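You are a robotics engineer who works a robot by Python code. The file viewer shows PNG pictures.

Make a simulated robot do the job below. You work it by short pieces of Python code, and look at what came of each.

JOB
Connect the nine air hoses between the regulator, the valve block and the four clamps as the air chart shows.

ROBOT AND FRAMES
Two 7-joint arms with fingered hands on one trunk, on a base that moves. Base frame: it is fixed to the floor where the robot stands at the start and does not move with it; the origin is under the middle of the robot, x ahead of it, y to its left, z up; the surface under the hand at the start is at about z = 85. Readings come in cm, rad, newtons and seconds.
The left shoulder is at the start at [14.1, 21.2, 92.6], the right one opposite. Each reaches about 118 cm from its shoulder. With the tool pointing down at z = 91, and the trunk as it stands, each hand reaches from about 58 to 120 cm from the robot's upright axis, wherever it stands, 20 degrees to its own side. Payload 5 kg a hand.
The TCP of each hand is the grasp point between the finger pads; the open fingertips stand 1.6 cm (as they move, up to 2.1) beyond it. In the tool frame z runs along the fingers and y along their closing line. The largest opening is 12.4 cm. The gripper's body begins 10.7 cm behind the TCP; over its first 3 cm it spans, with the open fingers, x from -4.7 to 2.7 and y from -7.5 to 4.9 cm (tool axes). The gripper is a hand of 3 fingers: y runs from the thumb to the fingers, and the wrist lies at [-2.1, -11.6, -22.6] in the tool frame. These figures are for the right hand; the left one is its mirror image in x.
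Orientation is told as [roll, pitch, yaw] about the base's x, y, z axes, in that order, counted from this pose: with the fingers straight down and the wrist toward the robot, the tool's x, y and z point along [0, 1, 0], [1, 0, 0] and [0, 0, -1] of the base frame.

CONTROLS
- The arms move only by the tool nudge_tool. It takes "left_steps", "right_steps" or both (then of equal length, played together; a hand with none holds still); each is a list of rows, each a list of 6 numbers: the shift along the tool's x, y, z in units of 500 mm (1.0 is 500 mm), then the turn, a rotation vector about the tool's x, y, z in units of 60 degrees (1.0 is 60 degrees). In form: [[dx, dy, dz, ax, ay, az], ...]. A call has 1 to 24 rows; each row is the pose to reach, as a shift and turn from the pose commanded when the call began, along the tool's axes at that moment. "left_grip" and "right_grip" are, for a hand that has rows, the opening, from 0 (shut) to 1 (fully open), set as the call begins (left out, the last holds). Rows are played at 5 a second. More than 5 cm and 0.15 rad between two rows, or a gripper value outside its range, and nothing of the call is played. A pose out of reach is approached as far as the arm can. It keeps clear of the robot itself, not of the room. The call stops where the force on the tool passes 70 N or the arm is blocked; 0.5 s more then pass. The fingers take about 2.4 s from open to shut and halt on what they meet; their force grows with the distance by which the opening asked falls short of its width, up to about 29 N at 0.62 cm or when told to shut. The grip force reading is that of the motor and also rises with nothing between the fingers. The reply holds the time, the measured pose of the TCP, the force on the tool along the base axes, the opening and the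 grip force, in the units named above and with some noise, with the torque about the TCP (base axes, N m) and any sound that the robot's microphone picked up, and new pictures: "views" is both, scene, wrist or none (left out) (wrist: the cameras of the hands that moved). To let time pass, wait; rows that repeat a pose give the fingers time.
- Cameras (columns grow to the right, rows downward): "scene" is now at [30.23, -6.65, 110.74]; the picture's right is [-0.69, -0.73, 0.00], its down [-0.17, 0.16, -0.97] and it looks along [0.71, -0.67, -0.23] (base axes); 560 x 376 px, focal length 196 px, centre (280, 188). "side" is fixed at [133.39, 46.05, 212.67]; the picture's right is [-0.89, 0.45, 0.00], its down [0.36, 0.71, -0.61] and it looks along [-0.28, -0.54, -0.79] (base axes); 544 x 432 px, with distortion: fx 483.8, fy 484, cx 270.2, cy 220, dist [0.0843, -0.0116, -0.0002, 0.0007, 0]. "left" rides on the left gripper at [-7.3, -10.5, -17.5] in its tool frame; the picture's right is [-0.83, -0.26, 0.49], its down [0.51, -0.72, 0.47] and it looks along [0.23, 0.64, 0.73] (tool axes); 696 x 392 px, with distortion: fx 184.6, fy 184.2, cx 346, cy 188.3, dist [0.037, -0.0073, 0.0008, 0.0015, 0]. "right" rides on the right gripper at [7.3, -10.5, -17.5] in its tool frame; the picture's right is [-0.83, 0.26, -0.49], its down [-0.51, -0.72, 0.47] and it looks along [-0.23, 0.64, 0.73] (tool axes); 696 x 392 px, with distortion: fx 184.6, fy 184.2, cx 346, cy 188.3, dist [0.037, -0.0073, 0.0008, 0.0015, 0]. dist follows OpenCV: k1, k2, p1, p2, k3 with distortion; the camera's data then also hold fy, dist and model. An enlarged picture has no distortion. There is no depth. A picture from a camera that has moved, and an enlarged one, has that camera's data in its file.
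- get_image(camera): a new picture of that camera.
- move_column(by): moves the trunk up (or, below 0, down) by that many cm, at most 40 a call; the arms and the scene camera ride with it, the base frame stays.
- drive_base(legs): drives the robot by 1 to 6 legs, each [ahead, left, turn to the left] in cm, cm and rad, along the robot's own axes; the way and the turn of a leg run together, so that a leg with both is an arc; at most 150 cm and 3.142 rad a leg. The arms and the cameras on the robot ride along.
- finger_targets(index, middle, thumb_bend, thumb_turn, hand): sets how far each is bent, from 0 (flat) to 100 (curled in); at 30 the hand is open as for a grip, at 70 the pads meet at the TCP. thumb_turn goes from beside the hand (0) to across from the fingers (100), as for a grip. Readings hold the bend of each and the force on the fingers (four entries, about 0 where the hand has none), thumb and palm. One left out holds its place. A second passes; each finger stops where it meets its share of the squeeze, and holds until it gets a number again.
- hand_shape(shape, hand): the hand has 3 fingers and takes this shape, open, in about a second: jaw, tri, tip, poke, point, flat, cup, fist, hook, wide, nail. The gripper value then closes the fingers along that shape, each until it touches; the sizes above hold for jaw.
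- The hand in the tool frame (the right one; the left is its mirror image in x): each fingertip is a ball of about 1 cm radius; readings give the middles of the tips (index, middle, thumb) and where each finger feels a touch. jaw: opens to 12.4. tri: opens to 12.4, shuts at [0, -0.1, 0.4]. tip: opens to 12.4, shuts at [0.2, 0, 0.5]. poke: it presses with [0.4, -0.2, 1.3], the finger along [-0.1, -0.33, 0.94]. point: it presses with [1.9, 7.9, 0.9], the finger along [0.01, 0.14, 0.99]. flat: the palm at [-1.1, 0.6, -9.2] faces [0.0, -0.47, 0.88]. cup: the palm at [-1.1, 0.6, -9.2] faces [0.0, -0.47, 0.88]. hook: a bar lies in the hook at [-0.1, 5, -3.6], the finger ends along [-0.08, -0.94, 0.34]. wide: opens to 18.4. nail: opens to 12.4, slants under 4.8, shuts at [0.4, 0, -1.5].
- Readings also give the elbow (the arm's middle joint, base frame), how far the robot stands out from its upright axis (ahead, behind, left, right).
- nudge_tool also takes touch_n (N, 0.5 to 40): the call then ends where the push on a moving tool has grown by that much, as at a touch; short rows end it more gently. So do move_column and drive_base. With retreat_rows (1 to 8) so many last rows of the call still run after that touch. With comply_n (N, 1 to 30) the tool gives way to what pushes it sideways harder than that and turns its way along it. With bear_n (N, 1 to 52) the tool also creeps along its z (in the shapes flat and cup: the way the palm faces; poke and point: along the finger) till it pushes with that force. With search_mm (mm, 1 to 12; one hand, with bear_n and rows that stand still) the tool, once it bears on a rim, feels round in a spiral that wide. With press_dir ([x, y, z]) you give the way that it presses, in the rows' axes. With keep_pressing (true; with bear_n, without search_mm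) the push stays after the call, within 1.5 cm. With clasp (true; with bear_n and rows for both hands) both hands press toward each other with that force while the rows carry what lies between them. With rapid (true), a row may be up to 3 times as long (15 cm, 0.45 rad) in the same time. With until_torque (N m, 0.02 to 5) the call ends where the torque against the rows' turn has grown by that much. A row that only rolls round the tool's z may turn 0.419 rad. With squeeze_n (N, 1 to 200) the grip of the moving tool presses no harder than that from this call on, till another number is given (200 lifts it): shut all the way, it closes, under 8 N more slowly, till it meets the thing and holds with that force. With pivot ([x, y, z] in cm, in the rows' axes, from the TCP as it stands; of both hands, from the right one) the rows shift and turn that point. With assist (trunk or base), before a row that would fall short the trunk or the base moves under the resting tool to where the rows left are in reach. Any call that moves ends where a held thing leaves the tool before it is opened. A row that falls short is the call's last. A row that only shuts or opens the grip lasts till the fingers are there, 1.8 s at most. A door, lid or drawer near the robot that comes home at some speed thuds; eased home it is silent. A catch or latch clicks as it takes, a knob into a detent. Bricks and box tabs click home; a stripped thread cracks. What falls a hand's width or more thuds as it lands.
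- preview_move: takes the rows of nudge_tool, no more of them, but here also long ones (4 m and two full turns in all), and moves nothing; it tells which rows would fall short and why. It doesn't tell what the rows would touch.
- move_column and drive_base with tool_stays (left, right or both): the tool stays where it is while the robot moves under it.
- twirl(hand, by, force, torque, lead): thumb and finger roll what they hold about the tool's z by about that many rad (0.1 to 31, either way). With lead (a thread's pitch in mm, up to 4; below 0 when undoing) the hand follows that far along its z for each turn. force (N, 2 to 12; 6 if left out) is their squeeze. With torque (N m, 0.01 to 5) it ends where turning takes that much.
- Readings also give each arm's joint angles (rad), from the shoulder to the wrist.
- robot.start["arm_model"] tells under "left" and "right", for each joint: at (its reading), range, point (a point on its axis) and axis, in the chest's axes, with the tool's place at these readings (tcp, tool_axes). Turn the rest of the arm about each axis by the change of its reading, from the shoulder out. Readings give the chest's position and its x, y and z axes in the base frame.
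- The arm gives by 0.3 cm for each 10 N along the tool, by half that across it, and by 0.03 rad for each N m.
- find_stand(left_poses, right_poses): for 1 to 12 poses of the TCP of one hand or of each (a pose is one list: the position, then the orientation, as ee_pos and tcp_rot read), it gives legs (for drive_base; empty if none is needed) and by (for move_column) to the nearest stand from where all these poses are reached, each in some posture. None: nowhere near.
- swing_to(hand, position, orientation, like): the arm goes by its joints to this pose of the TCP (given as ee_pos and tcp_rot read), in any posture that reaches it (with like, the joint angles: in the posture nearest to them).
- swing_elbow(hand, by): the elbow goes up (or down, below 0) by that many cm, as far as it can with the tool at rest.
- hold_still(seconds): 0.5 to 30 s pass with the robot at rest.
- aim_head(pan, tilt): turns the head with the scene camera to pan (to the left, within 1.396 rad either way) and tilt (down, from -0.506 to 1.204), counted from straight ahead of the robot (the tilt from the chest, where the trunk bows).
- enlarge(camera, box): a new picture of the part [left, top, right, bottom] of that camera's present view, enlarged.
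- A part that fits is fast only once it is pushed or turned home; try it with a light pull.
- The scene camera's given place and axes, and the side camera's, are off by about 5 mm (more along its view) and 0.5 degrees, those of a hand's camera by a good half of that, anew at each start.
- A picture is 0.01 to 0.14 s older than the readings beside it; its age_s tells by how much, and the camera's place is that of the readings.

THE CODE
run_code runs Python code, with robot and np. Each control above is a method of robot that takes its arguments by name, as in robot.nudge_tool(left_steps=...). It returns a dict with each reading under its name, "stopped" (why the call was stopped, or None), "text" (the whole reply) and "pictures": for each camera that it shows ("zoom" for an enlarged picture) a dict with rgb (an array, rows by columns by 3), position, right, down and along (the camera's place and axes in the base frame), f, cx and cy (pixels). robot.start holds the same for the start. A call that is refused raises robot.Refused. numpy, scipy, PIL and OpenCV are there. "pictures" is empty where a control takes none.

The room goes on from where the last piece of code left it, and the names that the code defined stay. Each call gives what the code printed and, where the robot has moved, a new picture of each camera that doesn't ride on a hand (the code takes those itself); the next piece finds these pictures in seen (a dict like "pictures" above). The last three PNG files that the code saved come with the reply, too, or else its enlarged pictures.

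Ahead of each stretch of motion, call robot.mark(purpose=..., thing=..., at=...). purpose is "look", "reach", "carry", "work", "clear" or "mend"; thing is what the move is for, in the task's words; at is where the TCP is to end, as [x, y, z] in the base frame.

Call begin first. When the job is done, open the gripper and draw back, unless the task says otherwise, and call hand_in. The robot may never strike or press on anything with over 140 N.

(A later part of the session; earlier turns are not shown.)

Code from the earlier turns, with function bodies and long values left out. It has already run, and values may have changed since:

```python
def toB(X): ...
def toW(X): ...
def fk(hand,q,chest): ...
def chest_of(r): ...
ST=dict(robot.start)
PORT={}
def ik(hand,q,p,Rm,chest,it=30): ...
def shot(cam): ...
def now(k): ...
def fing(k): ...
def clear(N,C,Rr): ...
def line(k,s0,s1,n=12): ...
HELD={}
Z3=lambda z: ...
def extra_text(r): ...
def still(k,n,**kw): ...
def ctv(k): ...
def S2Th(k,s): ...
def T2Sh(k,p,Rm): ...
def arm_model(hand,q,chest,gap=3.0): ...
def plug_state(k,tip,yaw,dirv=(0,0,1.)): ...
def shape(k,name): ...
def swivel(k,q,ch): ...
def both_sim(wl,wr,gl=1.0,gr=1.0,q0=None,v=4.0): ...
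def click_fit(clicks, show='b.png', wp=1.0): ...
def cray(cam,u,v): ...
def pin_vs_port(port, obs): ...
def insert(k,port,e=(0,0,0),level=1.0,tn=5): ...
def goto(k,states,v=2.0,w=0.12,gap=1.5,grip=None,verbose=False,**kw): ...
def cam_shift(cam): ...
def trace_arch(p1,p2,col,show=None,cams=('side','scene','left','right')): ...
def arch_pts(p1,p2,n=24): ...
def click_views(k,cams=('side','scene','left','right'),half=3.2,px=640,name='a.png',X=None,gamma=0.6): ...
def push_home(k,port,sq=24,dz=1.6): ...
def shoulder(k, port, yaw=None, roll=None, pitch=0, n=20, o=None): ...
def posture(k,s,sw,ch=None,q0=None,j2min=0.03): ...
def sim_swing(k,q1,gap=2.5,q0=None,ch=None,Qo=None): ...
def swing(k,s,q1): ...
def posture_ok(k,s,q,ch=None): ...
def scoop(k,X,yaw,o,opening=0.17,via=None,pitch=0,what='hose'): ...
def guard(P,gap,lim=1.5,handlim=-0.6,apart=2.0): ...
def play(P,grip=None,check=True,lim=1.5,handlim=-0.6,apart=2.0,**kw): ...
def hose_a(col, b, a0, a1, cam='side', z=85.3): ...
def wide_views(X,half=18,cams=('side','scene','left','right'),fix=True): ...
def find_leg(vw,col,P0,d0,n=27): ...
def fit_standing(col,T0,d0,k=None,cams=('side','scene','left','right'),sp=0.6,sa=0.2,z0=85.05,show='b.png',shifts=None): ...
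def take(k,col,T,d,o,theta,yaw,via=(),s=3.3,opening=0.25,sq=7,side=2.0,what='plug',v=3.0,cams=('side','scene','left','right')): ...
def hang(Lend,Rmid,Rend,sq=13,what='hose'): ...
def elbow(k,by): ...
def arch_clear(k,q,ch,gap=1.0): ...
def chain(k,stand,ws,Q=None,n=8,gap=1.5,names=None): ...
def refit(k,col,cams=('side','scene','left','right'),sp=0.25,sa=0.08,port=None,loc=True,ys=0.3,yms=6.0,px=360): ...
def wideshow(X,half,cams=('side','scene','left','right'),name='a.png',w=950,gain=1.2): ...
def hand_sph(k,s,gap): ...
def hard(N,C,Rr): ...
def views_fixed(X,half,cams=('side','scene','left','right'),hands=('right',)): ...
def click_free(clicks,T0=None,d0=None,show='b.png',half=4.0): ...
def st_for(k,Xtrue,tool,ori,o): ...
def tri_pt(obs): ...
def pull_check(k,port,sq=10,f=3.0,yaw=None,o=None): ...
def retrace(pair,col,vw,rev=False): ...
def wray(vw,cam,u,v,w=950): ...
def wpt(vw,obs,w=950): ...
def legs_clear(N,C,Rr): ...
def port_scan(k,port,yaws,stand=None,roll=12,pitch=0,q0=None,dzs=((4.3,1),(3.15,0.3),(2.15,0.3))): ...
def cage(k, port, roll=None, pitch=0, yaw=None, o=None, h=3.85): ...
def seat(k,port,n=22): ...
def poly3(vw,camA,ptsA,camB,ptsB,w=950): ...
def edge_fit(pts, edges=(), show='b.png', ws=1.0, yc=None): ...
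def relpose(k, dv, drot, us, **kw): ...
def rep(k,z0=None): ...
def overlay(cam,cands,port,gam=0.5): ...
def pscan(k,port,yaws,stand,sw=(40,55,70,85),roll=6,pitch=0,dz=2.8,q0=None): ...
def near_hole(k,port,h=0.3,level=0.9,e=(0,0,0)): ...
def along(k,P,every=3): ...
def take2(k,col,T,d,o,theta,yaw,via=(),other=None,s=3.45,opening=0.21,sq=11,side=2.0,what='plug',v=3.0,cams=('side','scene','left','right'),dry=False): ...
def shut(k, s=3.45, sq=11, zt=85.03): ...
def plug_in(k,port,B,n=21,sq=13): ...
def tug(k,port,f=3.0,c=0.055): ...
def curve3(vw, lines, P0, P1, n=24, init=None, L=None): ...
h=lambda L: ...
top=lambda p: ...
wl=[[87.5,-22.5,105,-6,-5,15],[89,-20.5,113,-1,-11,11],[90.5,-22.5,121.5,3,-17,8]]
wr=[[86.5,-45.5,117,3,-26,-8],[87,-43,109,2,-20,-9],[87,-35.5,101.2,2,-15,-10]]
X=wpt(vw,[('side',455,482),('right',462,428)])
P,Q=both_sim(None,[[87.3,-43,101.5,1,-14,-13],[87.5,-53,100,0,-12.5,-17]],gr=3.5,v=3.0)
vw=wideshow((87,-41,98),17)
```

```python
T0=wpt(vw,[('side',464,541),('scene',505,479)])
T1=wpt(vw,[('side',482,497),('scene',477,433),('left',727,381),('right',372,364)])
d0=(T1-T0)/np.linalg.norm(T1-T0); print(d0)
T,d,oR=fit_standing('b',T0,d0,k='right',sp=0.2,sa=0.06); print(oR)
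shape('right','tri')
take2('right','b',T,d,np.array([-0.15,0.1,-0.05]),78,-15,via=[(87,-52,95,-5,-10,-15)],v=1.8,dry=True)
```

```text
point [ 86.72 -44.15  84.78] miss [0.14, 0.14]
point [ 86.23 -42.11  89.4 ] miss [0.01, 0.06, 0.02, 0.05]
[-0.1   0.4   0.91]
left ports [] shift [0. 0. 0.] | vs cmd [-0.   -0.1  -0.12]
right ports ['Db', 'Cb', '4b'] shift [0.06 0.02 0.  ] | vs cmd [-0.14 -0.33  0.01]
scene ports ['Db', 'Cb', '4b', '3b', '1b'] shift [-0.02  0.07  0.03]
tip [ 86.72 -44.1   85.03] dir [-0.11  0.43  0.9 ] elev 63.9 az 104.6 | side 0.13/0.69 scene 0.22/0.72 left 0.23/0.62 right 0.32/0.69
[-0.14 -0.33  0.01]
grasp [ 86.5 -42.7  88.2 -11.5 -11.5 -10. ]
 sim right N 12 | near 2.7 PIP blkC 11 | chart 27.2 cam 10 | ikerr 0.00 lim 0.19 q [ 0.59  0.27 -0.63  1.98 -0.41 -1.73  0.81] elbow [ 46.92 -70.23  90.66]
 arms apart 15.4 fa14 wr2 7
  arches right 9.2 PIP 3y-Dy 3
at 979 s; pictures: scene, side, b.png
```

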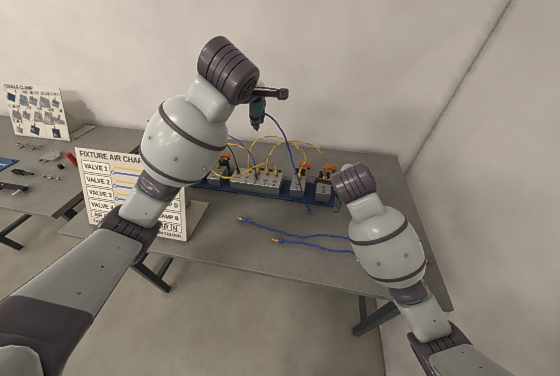

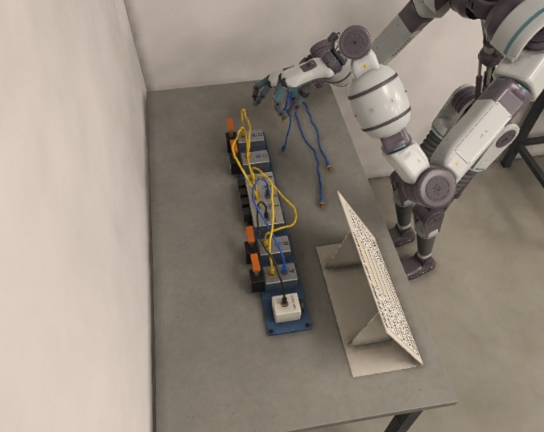

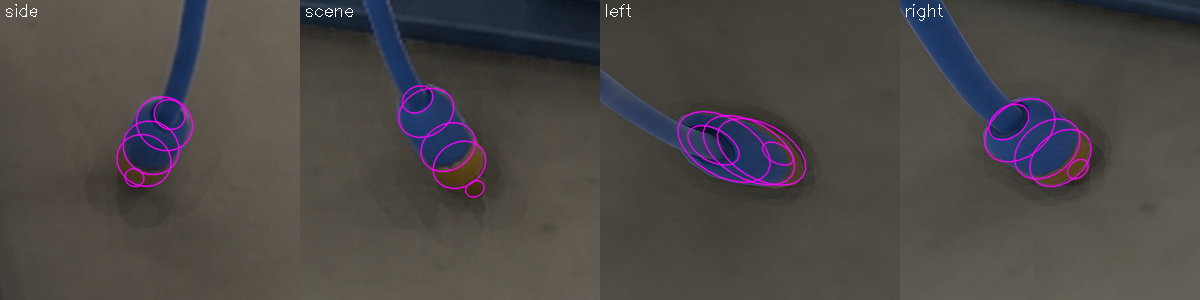

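```python
take2('right','b',T,d,np.array([-0.15,-0.15,0.0]),78,-15,via=[(86.5,-52,95.5,-5,-11,-14)],v=1.7,what='right plug of the blue hose')
```

```text
grasp [ 86.5 -42.5  88.1 -11.5 -11.5 -10. ]
 sim right N 12 | near 2.6 PIP blkC 11 | chart 26.9 cam 11 | ikerr 0.00 lim 0.19 q [ 0.59  0.26 -0.63  1.98 -0.41 -1.73  0.81] elbow [ 46.94 -69.99  90.62]
 arms apart 15.2 fa14 wr2 7
  arches right 9.7 PIP 3y-Dy 3
right S [ 86.53 -42.77  88.01 -11.75 -11.23 -10.04] gap 2.77 grip 0.1 tips [1.15, 2.23, 0.55] [-0.02, -2.49, 0.29] ff 0.0 0.0 touch None F [-0.4, -0.3, -0.8]
right ports ['Cb', '4b', '3b'] shift [-0.06  0.   -0.14] | vs cmd [-0.01 -0.14 -0.32]
right tip [ 86.87 -44.21  84.96] dir [-0.09  0.57  0.82] elev 54.8 az 98.7 | side 0.14/0.69 right 0.19/0.60
   in hand: theta 68.8 yawmis -1.2 pinch at 3.26 offset [0.32 0.03 0.12] | moved [ 0.03 -0.1   0.25]
at 982 s; pictures: scene, side, a.png
```

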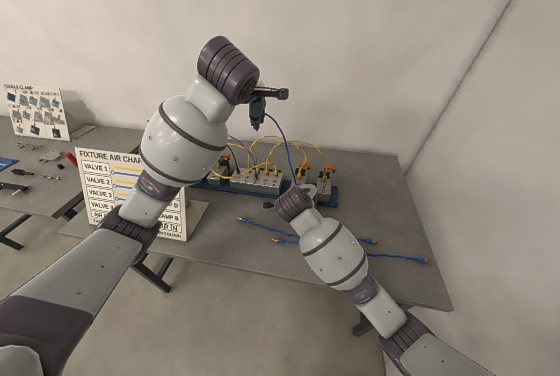

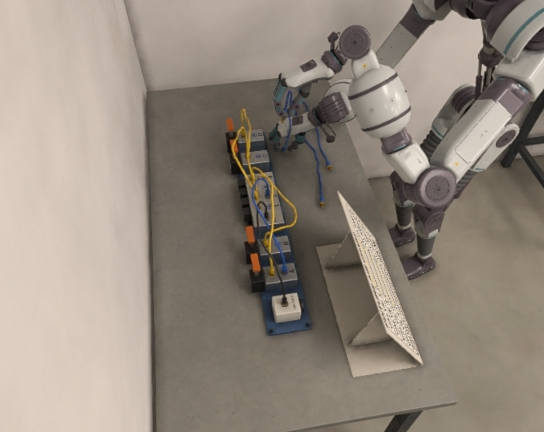

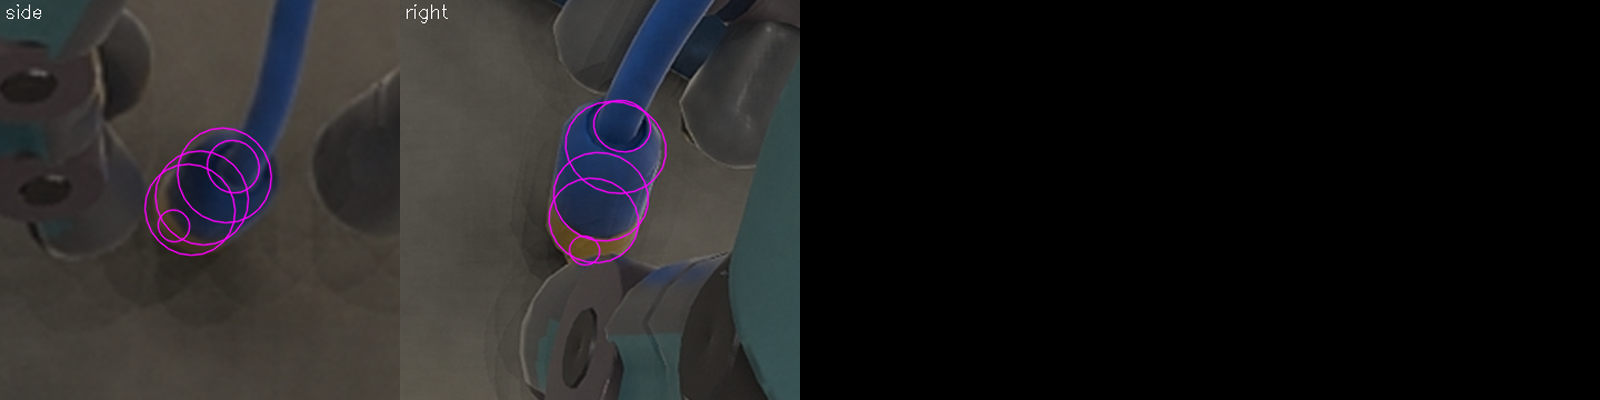

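```python
ok=shut('right',s=3.4,sq=10); print(ok)
```

```text
off (tool) [ 0.4   0.02 -0.09]
  > stops so far: 1
  > stops so far: 1
right S [ 86.5  -42.35  88.03 -11.63 -11.4   -9.93] gap 0.49 grip 6.6 tips [1.33, 1.24, 0.46] [-0.12, -1.44, 0.32] ff 4.9 7.1 touch [[0.84, 0.71, 0.32], [-0.66, 0.66, 1.45], [0.2, -0.66, 0.4]] F [-0.05, -0.08, 0.23]
   sank -88.03 F [-0.02 -0.09  0.23] M [-0.03  0.02  0.  ] [4.9, 3.2, 0.1, 0.0, 7.1, 0.0] [[1.33, 1.24, 0.46], [-1.3, 1.05, 0.34], [-0.12, -1.44, 0.32]]
True
at 984 s; pictures: scene, side
```

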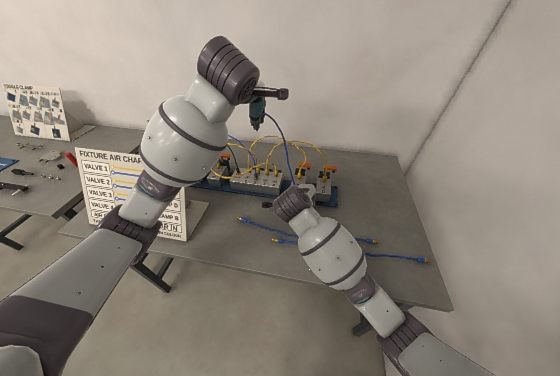

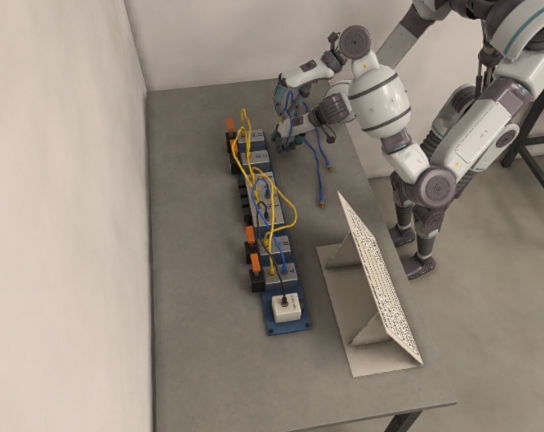

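```python
ch=chest_of(ST); print('sw L',swivel('left',np.array(ST['left_joint angles']),ch),'sw R',swivel('right',np.array(ST['right_joint angles']),ch))
print('scene',toB(shot('scene')['position']),'side',toB(shot('side')['position']))
print(HELD)
def camB(k,s):
    p,Rm=S2Th(k,np.array(s,float)); return toB(p+Rm@np.array([7.3 if k=='right' else -7.3,-10.5,-17.5]))
def vis_margin(X,cam,C,Rr,skip=2.6):
    v=cam-X; L=np.linalg.norm(v); v/=L; t=np.clip((C-X)@v,0,L-skip); dd=np.linalg.norm(C-X-t[:,None]*v,axis=1)-Rr; dd[np.linalg.norm(C-cam,axis=1)<4.2]=9
    j=np.argmin(dd); return round(float(dd[j]),1),j
def track(k,ws,q=None):
    q=np.array(ST[k+'_joint angles'] if q is None else q,float); s0=T2Sh(k,*fk(k,q,ch)[:2])
    for s in ws:
        for p,Rm in line(k,s0,np.array(s,float),6): q,e=ik(k,q,p,Rm,ch)
        s0=np.array(s,float)
    return q
scn=toB(shot('scene')['position']); sid=toB(shot('side')['position'])
for yaw in (15,25,35,45):
    s=plug_state('left',PORT['1b']+Z3(0.3),yaw); q=track('left',[[91,-16,108,-8,-8,yaw*0.8],s]); N,C,Rr=arm_model('left',q,ch,0.5); X=PORT['1b']+Z3(0.6)
    s2=s.copy(); s2[2]-=1.8; c=clear(*arm_model('left',track('left',[s2],q),ch,0.5))
    t='yaw %d sw %.0f %s chart %s'%(yaw,swivel('left',q,ch),c[0],c[1])
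    for nm,cp in [('scene',scn),('side',sid),('left',camB('left',s))]:
        m,j=vis_margin(X,cp,C,Rr); t+=' | %s %.1f %s'%(nm,m,N[j])
    print(t)
    for sR in ([90,-41,103,8,-10,-12],[91,-42,99,8,-5,-25],[92,-44,100,8,0,-40],[86,-40,93,8,-15,-5]):
        qr=track('right',[sR]); N2,C2,R2=arm_model('right',qr,ch,0.5); m,j=vis_margin(X,camB('right',sR),C,Rr)
        print('      R',sR,'cam',np.round(camB('right',sR)),m,N[j],'apart %.1f'%(np.linalg.norm(C[:,None]-C2[None],axis=2)-Rr[:,None]-R2[None]).min(),clear(N2,C2,R2)[0])
```

```text
sw L 40.25896150026498 sw R 25.21915875587164
scene [ 36.12 -39.98 150.33] side [114.01  83.16 212.67]
{'right': (array([-1.23,  0.34,  3.59]), array([ 0.36, -0.02, -0.93])), 'left': (array([0.49, 0.21, 3.78]), array([-0.14,  0.02, -0.99]))}
yaw 15 sw 37 (0.3, 'DIP', 'plug1y') chart (1.5, 'fa14') | scene 0.3 ttip | side -0.1 mtip | left -0.3 ttip
      R [90, -41, 103, 8, -10, -12] cam [ 77. -33. 120.] 0.4 ttip apart 12.4 (3.6, 'el1', 'table')
      R [91, -42, 99, 8, -5, -25] cam [ 82. -32. 117.] 0.5 ttip apart 8.1 (3.6, 'el1', 'table')
      R [92, -44, 100, 8, 0, -40] cam [ 87. -33. 119.] 0.7 ttip apart 8.4 (3.2, 'el1', 'table')
      R [86, -40, 93, 8, -15, -5] cam [ 71. -34. 108.] 1.2 ttip apart 16.9 (5.6, 'fa33', 'table')
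yaw 25 sw 35 (0.2, 'DIP', 'plug1y') chart (2.9, 'fa14') | scene 0.2 ttip | side -0.2 mtip | left -0.3 ttip
      R [90, -41, 103, 8, -10, -12] cam [ 77. -33. 120.] 0.2 ttip apart 11.6 (3.6, 'el1', 'table')
      R [91, -42, 99, 8, -5, -25] cam [ 82. -32. 117.] 0.3 ttip apart 7.5 (3.6, 'el1', 'table')
      R [92, -44, 100, 8, 0, -40] cam [ 87. -33. 119.] 0.4 ttip apart 7.0 (3.2, 'el1', 'table')
      R [86, -40, 93, 8, -15, -5] cam [ 71. -34. 108.] 1.1 ttip apart 14.8 (5.6, 'fa33', 'table')
yaw 35 sw 34 (0.3, 'DIP', 'plug1y') chart (4.4, 'fa19') | scene 0.3 ttip | side -0.3 mtip | left -0.3 ttip
      R [90, -41, 103, 8, -10, -12] cam [ 77. -33. 120.] 0.1 ttip apart 9.7 (3.6, 'el1', 'table')
      R [91, -42, 99, 8, -5, -25] cam [ 82. -32. 117.] 0.1 ttip apart 6.7 (3.6, 'el1', 'table')
      R [92, -44, 100, 8, 0, -40] cam [ 87. -33. 119.] 0.1 ttip apart 6.3 (3.2, 'el1', 'table')
      R [86, -40, 93, 8, -15, -5] cam [ 71. -34. 108.] 1.0 ttip apart 12.8 (5.6, 'fa33', 'table')
yaw 45 sw 33 (0.4, 'DIP', 'plug1y') chart (5.5, 'fa19') | scene 0.4 ttip | side -0.1 mtip | left -0.3 ttip
      R [90, -41, 103, 8, -10, -12] cam [ 77. -33. 120.] 0.0 ttip apart 8.1 (3.6, 'el1', 'table')
      R [91, -42, 99, 8, -5, -25] cam [ 82. -32. 117.] -0.0 ttip apart 4.8 (3.6, 'el1', 'table')
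      R [92, -44, 100, 8, 0, -40] cam [ 87. -33. 119.] -0.1 ttip apart 5.9 (3.2, 'el1', 'table')
      R [86, -40, 93, 8, -15, -5] cam [ 71. -34. 108.] 1.0 ttip apart 10.8 (5.6, 'fa33', 'table')
at 984 s; pictures: none, as the robot has not moved
```

```python
robot.mark(purpose='carry',thing='blue plug to valve port 1',at=toW(PORT['1b']+Z3(4.6)).tolist())
wl=[[90.3,-20.5,117,0,-14,15],[90.5,-17,109.5,-5,-8,29],[92,-14.5,103,-8,-1,38]]
wr=[[86.3,-42,91.5,-7,-12,-9],[86,-41,94,1,-14,-7],[86,-40,94.5,8,-15,-5]]
P,Q=both_sim(wl,wr,gl=0.5,gr=0.5,v=2.5); along('left',P)
r=play(P); fing('left'); fing('right')
vw=wideshow((93,-25,102),19,name='b.png')
click_views('left')
```

```text
sim left N 10 | near 8.2 fa19 CHART 9 | chart 8.2 fa19 9 | ikerr 0.00 lim 0.18 q [ 0.94  0.37 -0.51  1.88  0.17 -1.8   1.01] elbow [ 46.74  -0.39 100.49]
 sim right N 10 | near 3.0 mtip table 0 | chart 26.9 cam 0 | ikerr 0.00 lim 0.28 q [ 0.51  0.3  -0.5   2.17 -0.18 -1.51  0.84] elbow [ 44.14 -72.85  90.04]
 arms apart 11.8 fa14 cam 6
  arches left 1.3 PIP 2y-Ay 9
  arches right 9.9 PIP 1y-Cy 1
0 [ 90 -22 121   3 -17   9] el [ 53   1 109] sw 40 j6 0.19
3 [ 90 -19 115  -2 -12  20] el [ 50   1 105] sw 39 j6 0.18
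6 [ 91 -16 108  -6  -6  32] el [ 48   1 102] sw 36 j6 0.18
9 [ 92 -14 103  -8  -1  38] el [ 47   0 100] sw 34 j6 0.21
left S [ 91.85 -14.37 103.08  -7.62  -0.92  38.2 ] gap 0.34 grip 7.2 tips [-1.23, 1.41, 0.51] [-0.05, -1.23, 0.31] ff 7.2 5.8 touch [[-0.68, 0.91, 0.46], [0.55, 0.59, 0.61], [-0.14, -0.41, 0.48]] F [0.3, 0.0, 0.3]
right S [ 86.05 -39.92  94.44   8.08 -15.18  -5.29] gap 0.44 grip 7.6 tips [1.23, 1.32, 0.59] [-0.12, -1.44, 0.32] ff 5.6 6.8 touch [[0.77, 0.8, 0.36], [-0.61, 0.51, 1.11], [0.28, -0.64, 0.35]] F [0.5, 0.5, -0.7]
['side', 'scene', 'left', 'right']
left ports ['Cb', '4b', '3b'] shift [ 0.04  0.06 -0.09] | vs cmd [-0.22 -0.03  0.06]
right ports ['Cb', '4b', '3b', '1b'] shift [-0.06  0.09  0.03] | vs cmd [-0.02  0.21 -0.05]
scene ports ['Cb', '4b', '3b', '1b'] shift [-0.01  0.08  0.01]
['side', 'scene', 'left', 'right']
at 987 s; pictures: scene, side, b.png, a.png
```

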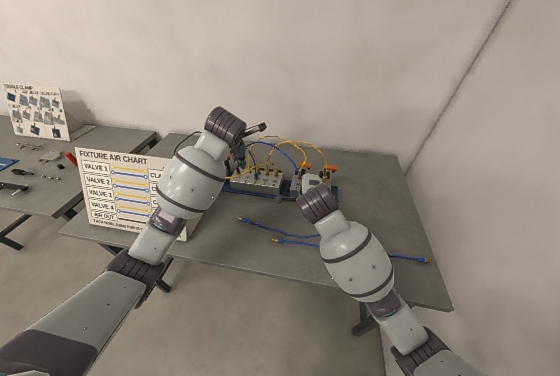

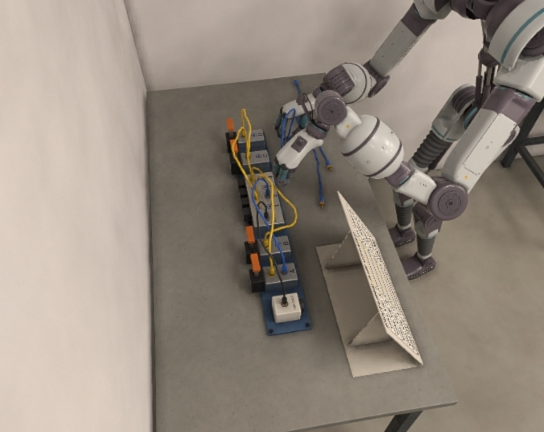

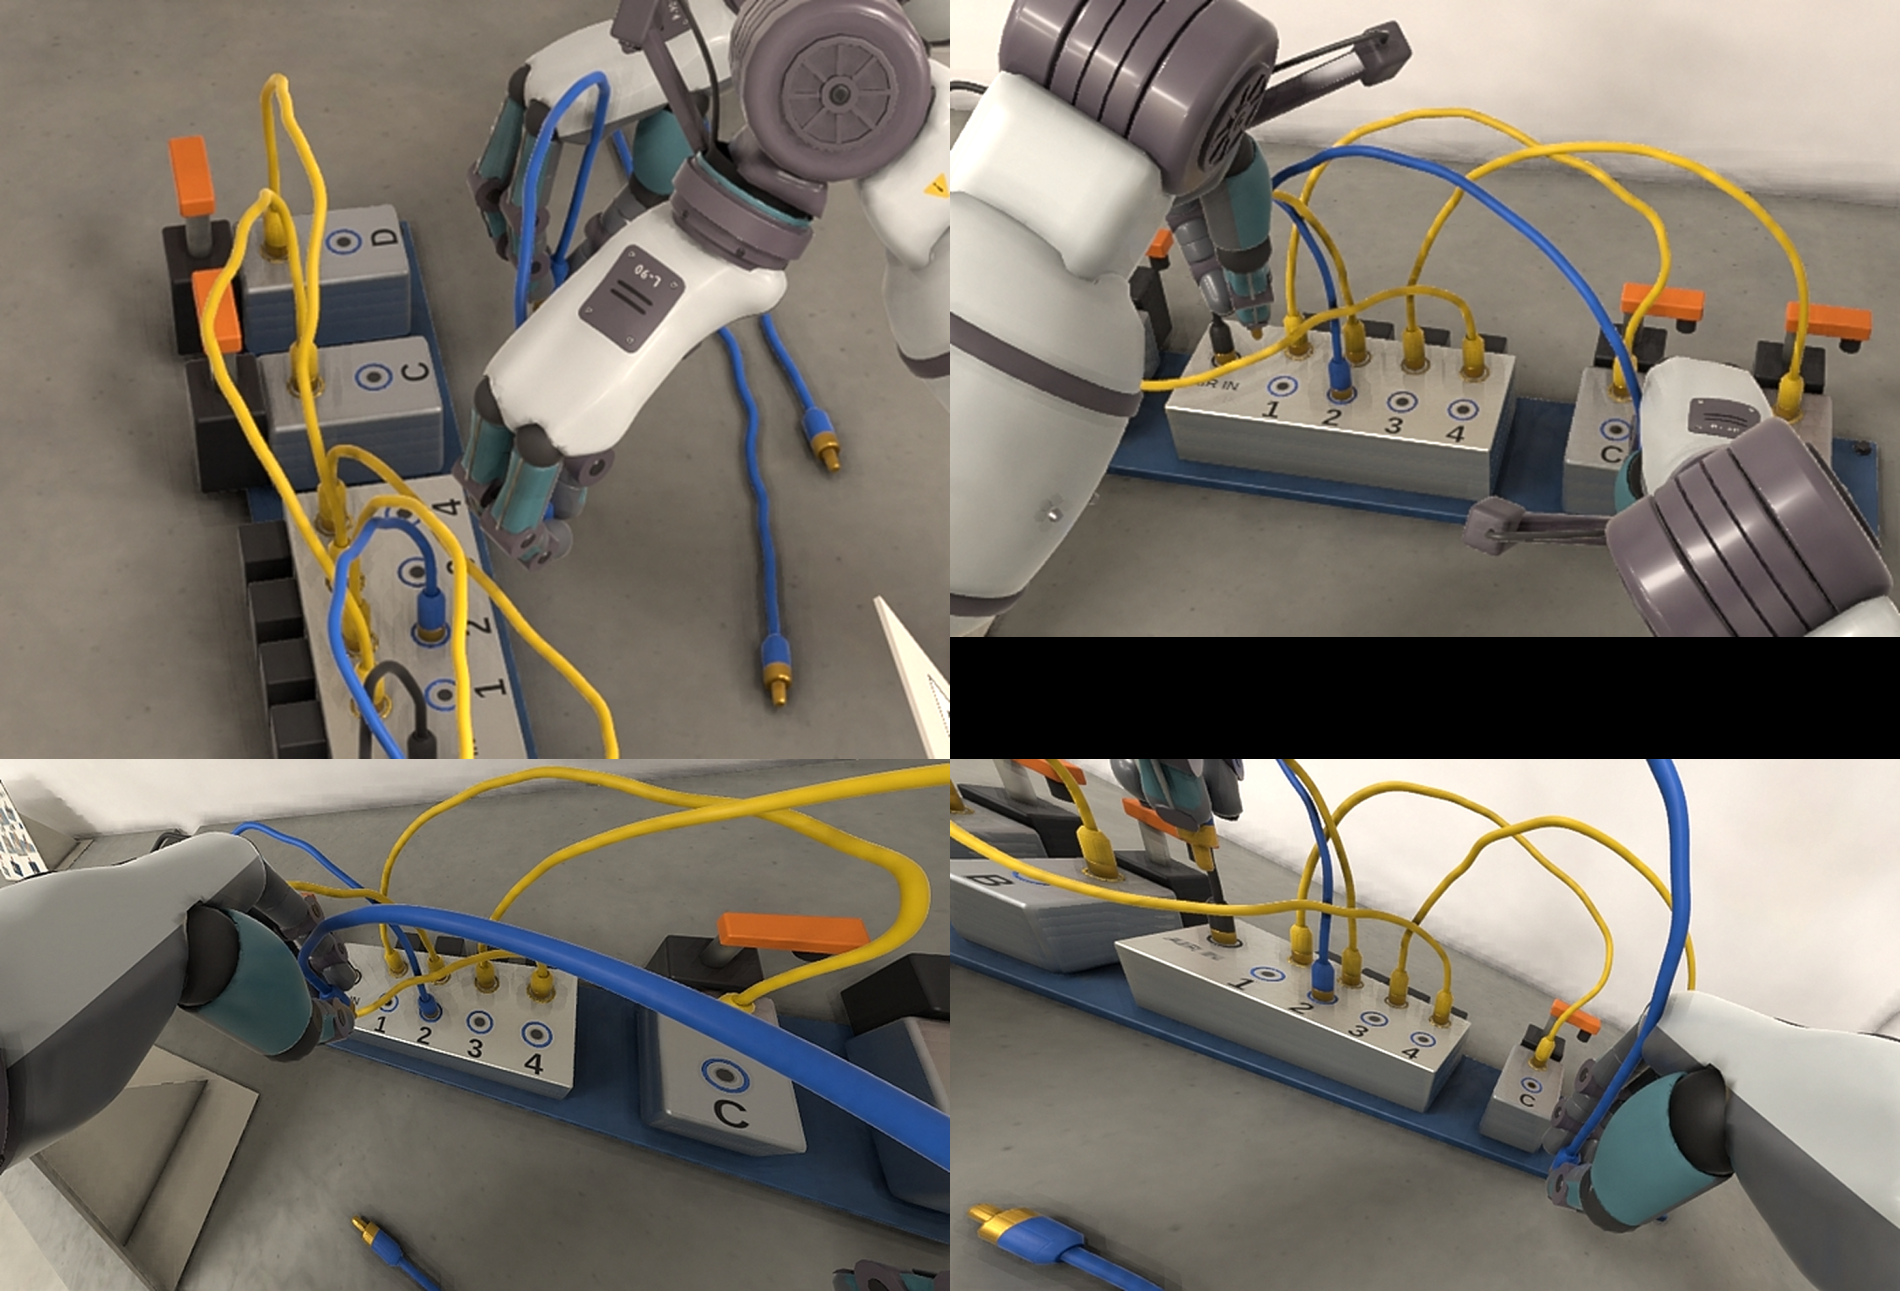

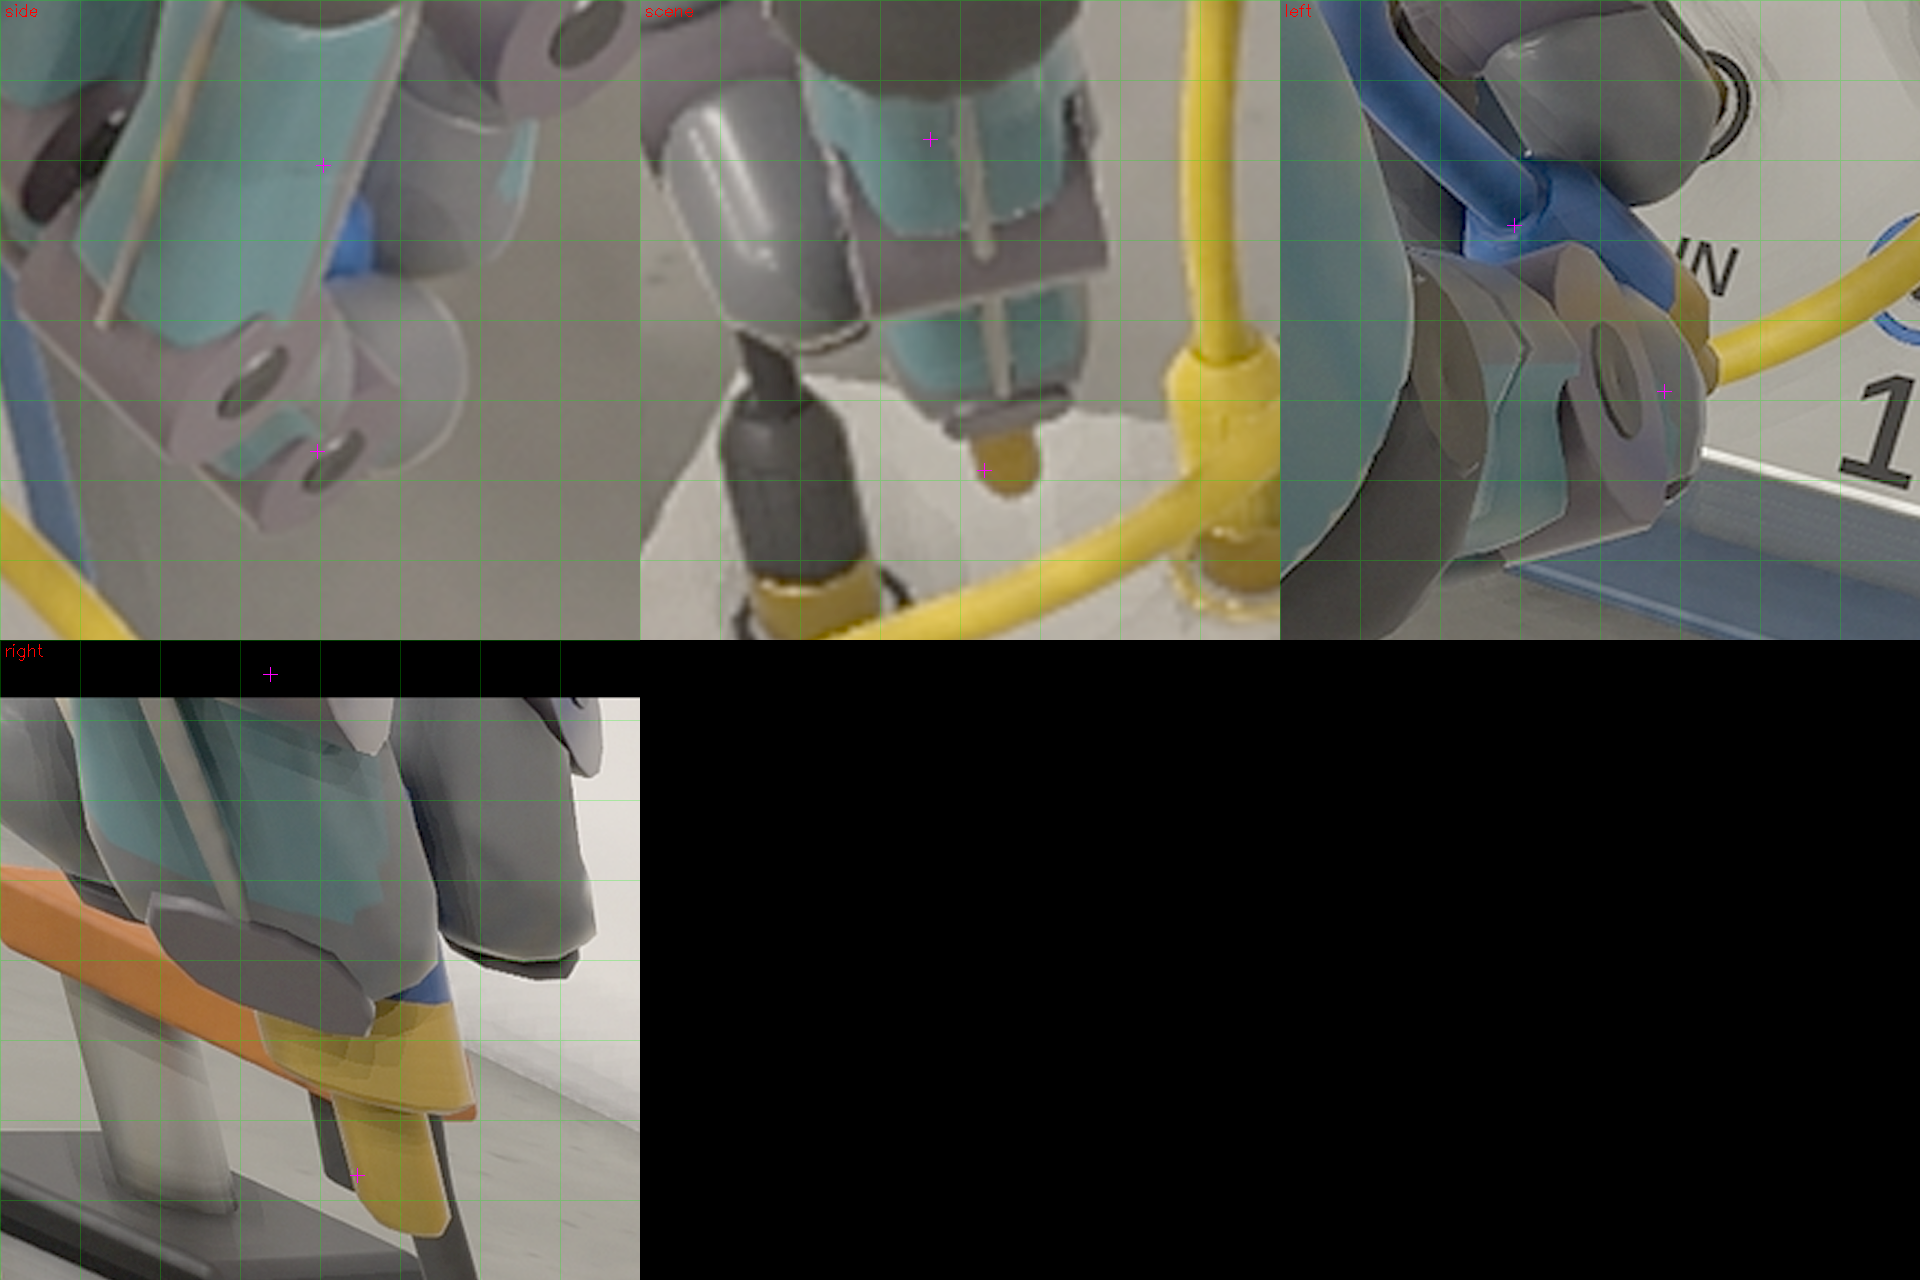

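```python
T,d=edge_fit([('scene',0.33,368,465),('right',0.33,404,560),('left',4.5,228,200),('left',0.33,408,372)],[('right',0.8,258,380,None),('right',0.8,472,465,None),('left',0.8,428,315,None)],ws=0.3)
hov=plug_state('left',PORT['1b']+Z3(1.2),38); print(hov,HELD['left'])
```

```text
left tip [ 91.92 -14.67  99.58] dir [0.03 0.08 1.  ] elev 85.2 az 72.7 | in hand: theta 85.1 yawmis 4.8 pinch at 3.47 offset [-0.03  0.27  0.03] | sd [0.05 0.05 0.09] chi 22.3
[ 96.45 -13.89  95.81  -4.92  -4.82  38.  ] (array([0.26, 0.24, 3.9 ]), array([-0.09,  0.08, -0.99]))
at 987 s; pictures: b.png
```

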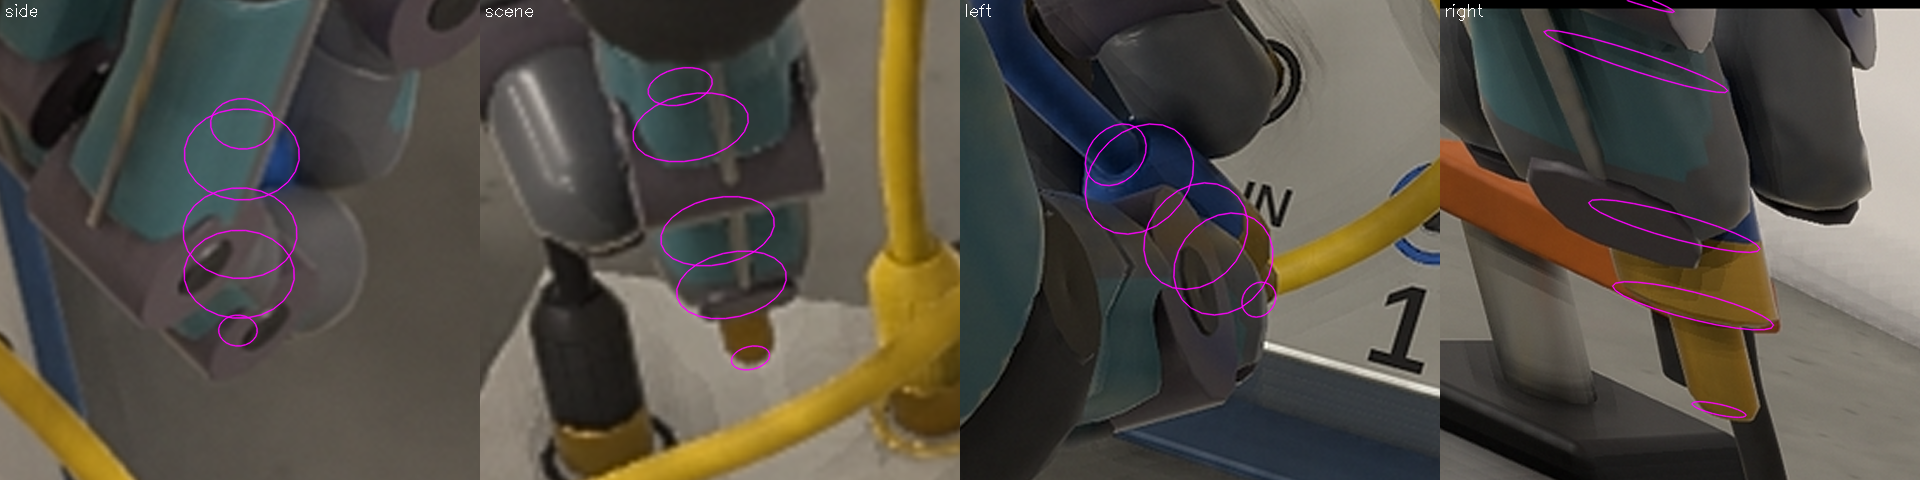

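```python
hov=plug_state('left',PORT['1b']+Z3(1.2)+np.array([0.1,0.05,0]),38)
P,Q=both_sim([[95,-13.9,102.2,-6.5,-3,38],[96.9,-13.7,99.6,-5.5,-4,38],hov],None,gl=0.5,v=1.3)
r=play(P,touch_n=8); fing('left'); print(extra_text(r))
vw=wideshow((95,-20,101),16,name='b.png')
click_views('left',X=PORT['1b']+Z3(2.6))
```

```text
sim left N 10 | near 1.6 tip plug1y 9 | chart 5.9 fa19 6 | ikerr 0.00 lim 0.21 q [ 0.92  0.35 -0.59  1.72  0.06 -1.62  1.02] elbow [46.59 -1.59 99.63]
 arms apart 10.7 fa14 cam 9
  arches left -1.7 palm1 2y-Ay 7
left S [ 96.4  -13.76  95.73  -4.7   -4.93  37.97] gap 0.19 grip 7.5 tips [-1.2, 1.51, 0.51] [-0.01, -1.11, 0.41] ff 5.0 6.4 touch [[-0.71, 1.02, 0.41], [0.42, 0.62, 0.51], [-0.23, -0.33, 0.43]] F [1.0, 1.4, 0.7]
stops so far: 1
['side', 'scene', 'left', 'right']
left ports ['4b', '3b'] shift [ 0.06 -0.01 -0.02] | vs cmd [-0.17 -0.11 -0.02]
right ports ['Cb', '4b', '3b', '1b'] shift [-0.05  0.08  0.03] | vs cmd [-0.01  0.22 -0.07]
scene ports ['Cb', '4b', '3b', '1b'] shift [-0.01  0.08  0.01]
['side', 'scene', 'left', 'right']
at 991 s; pictures: scene, side, b.png, a.png
```

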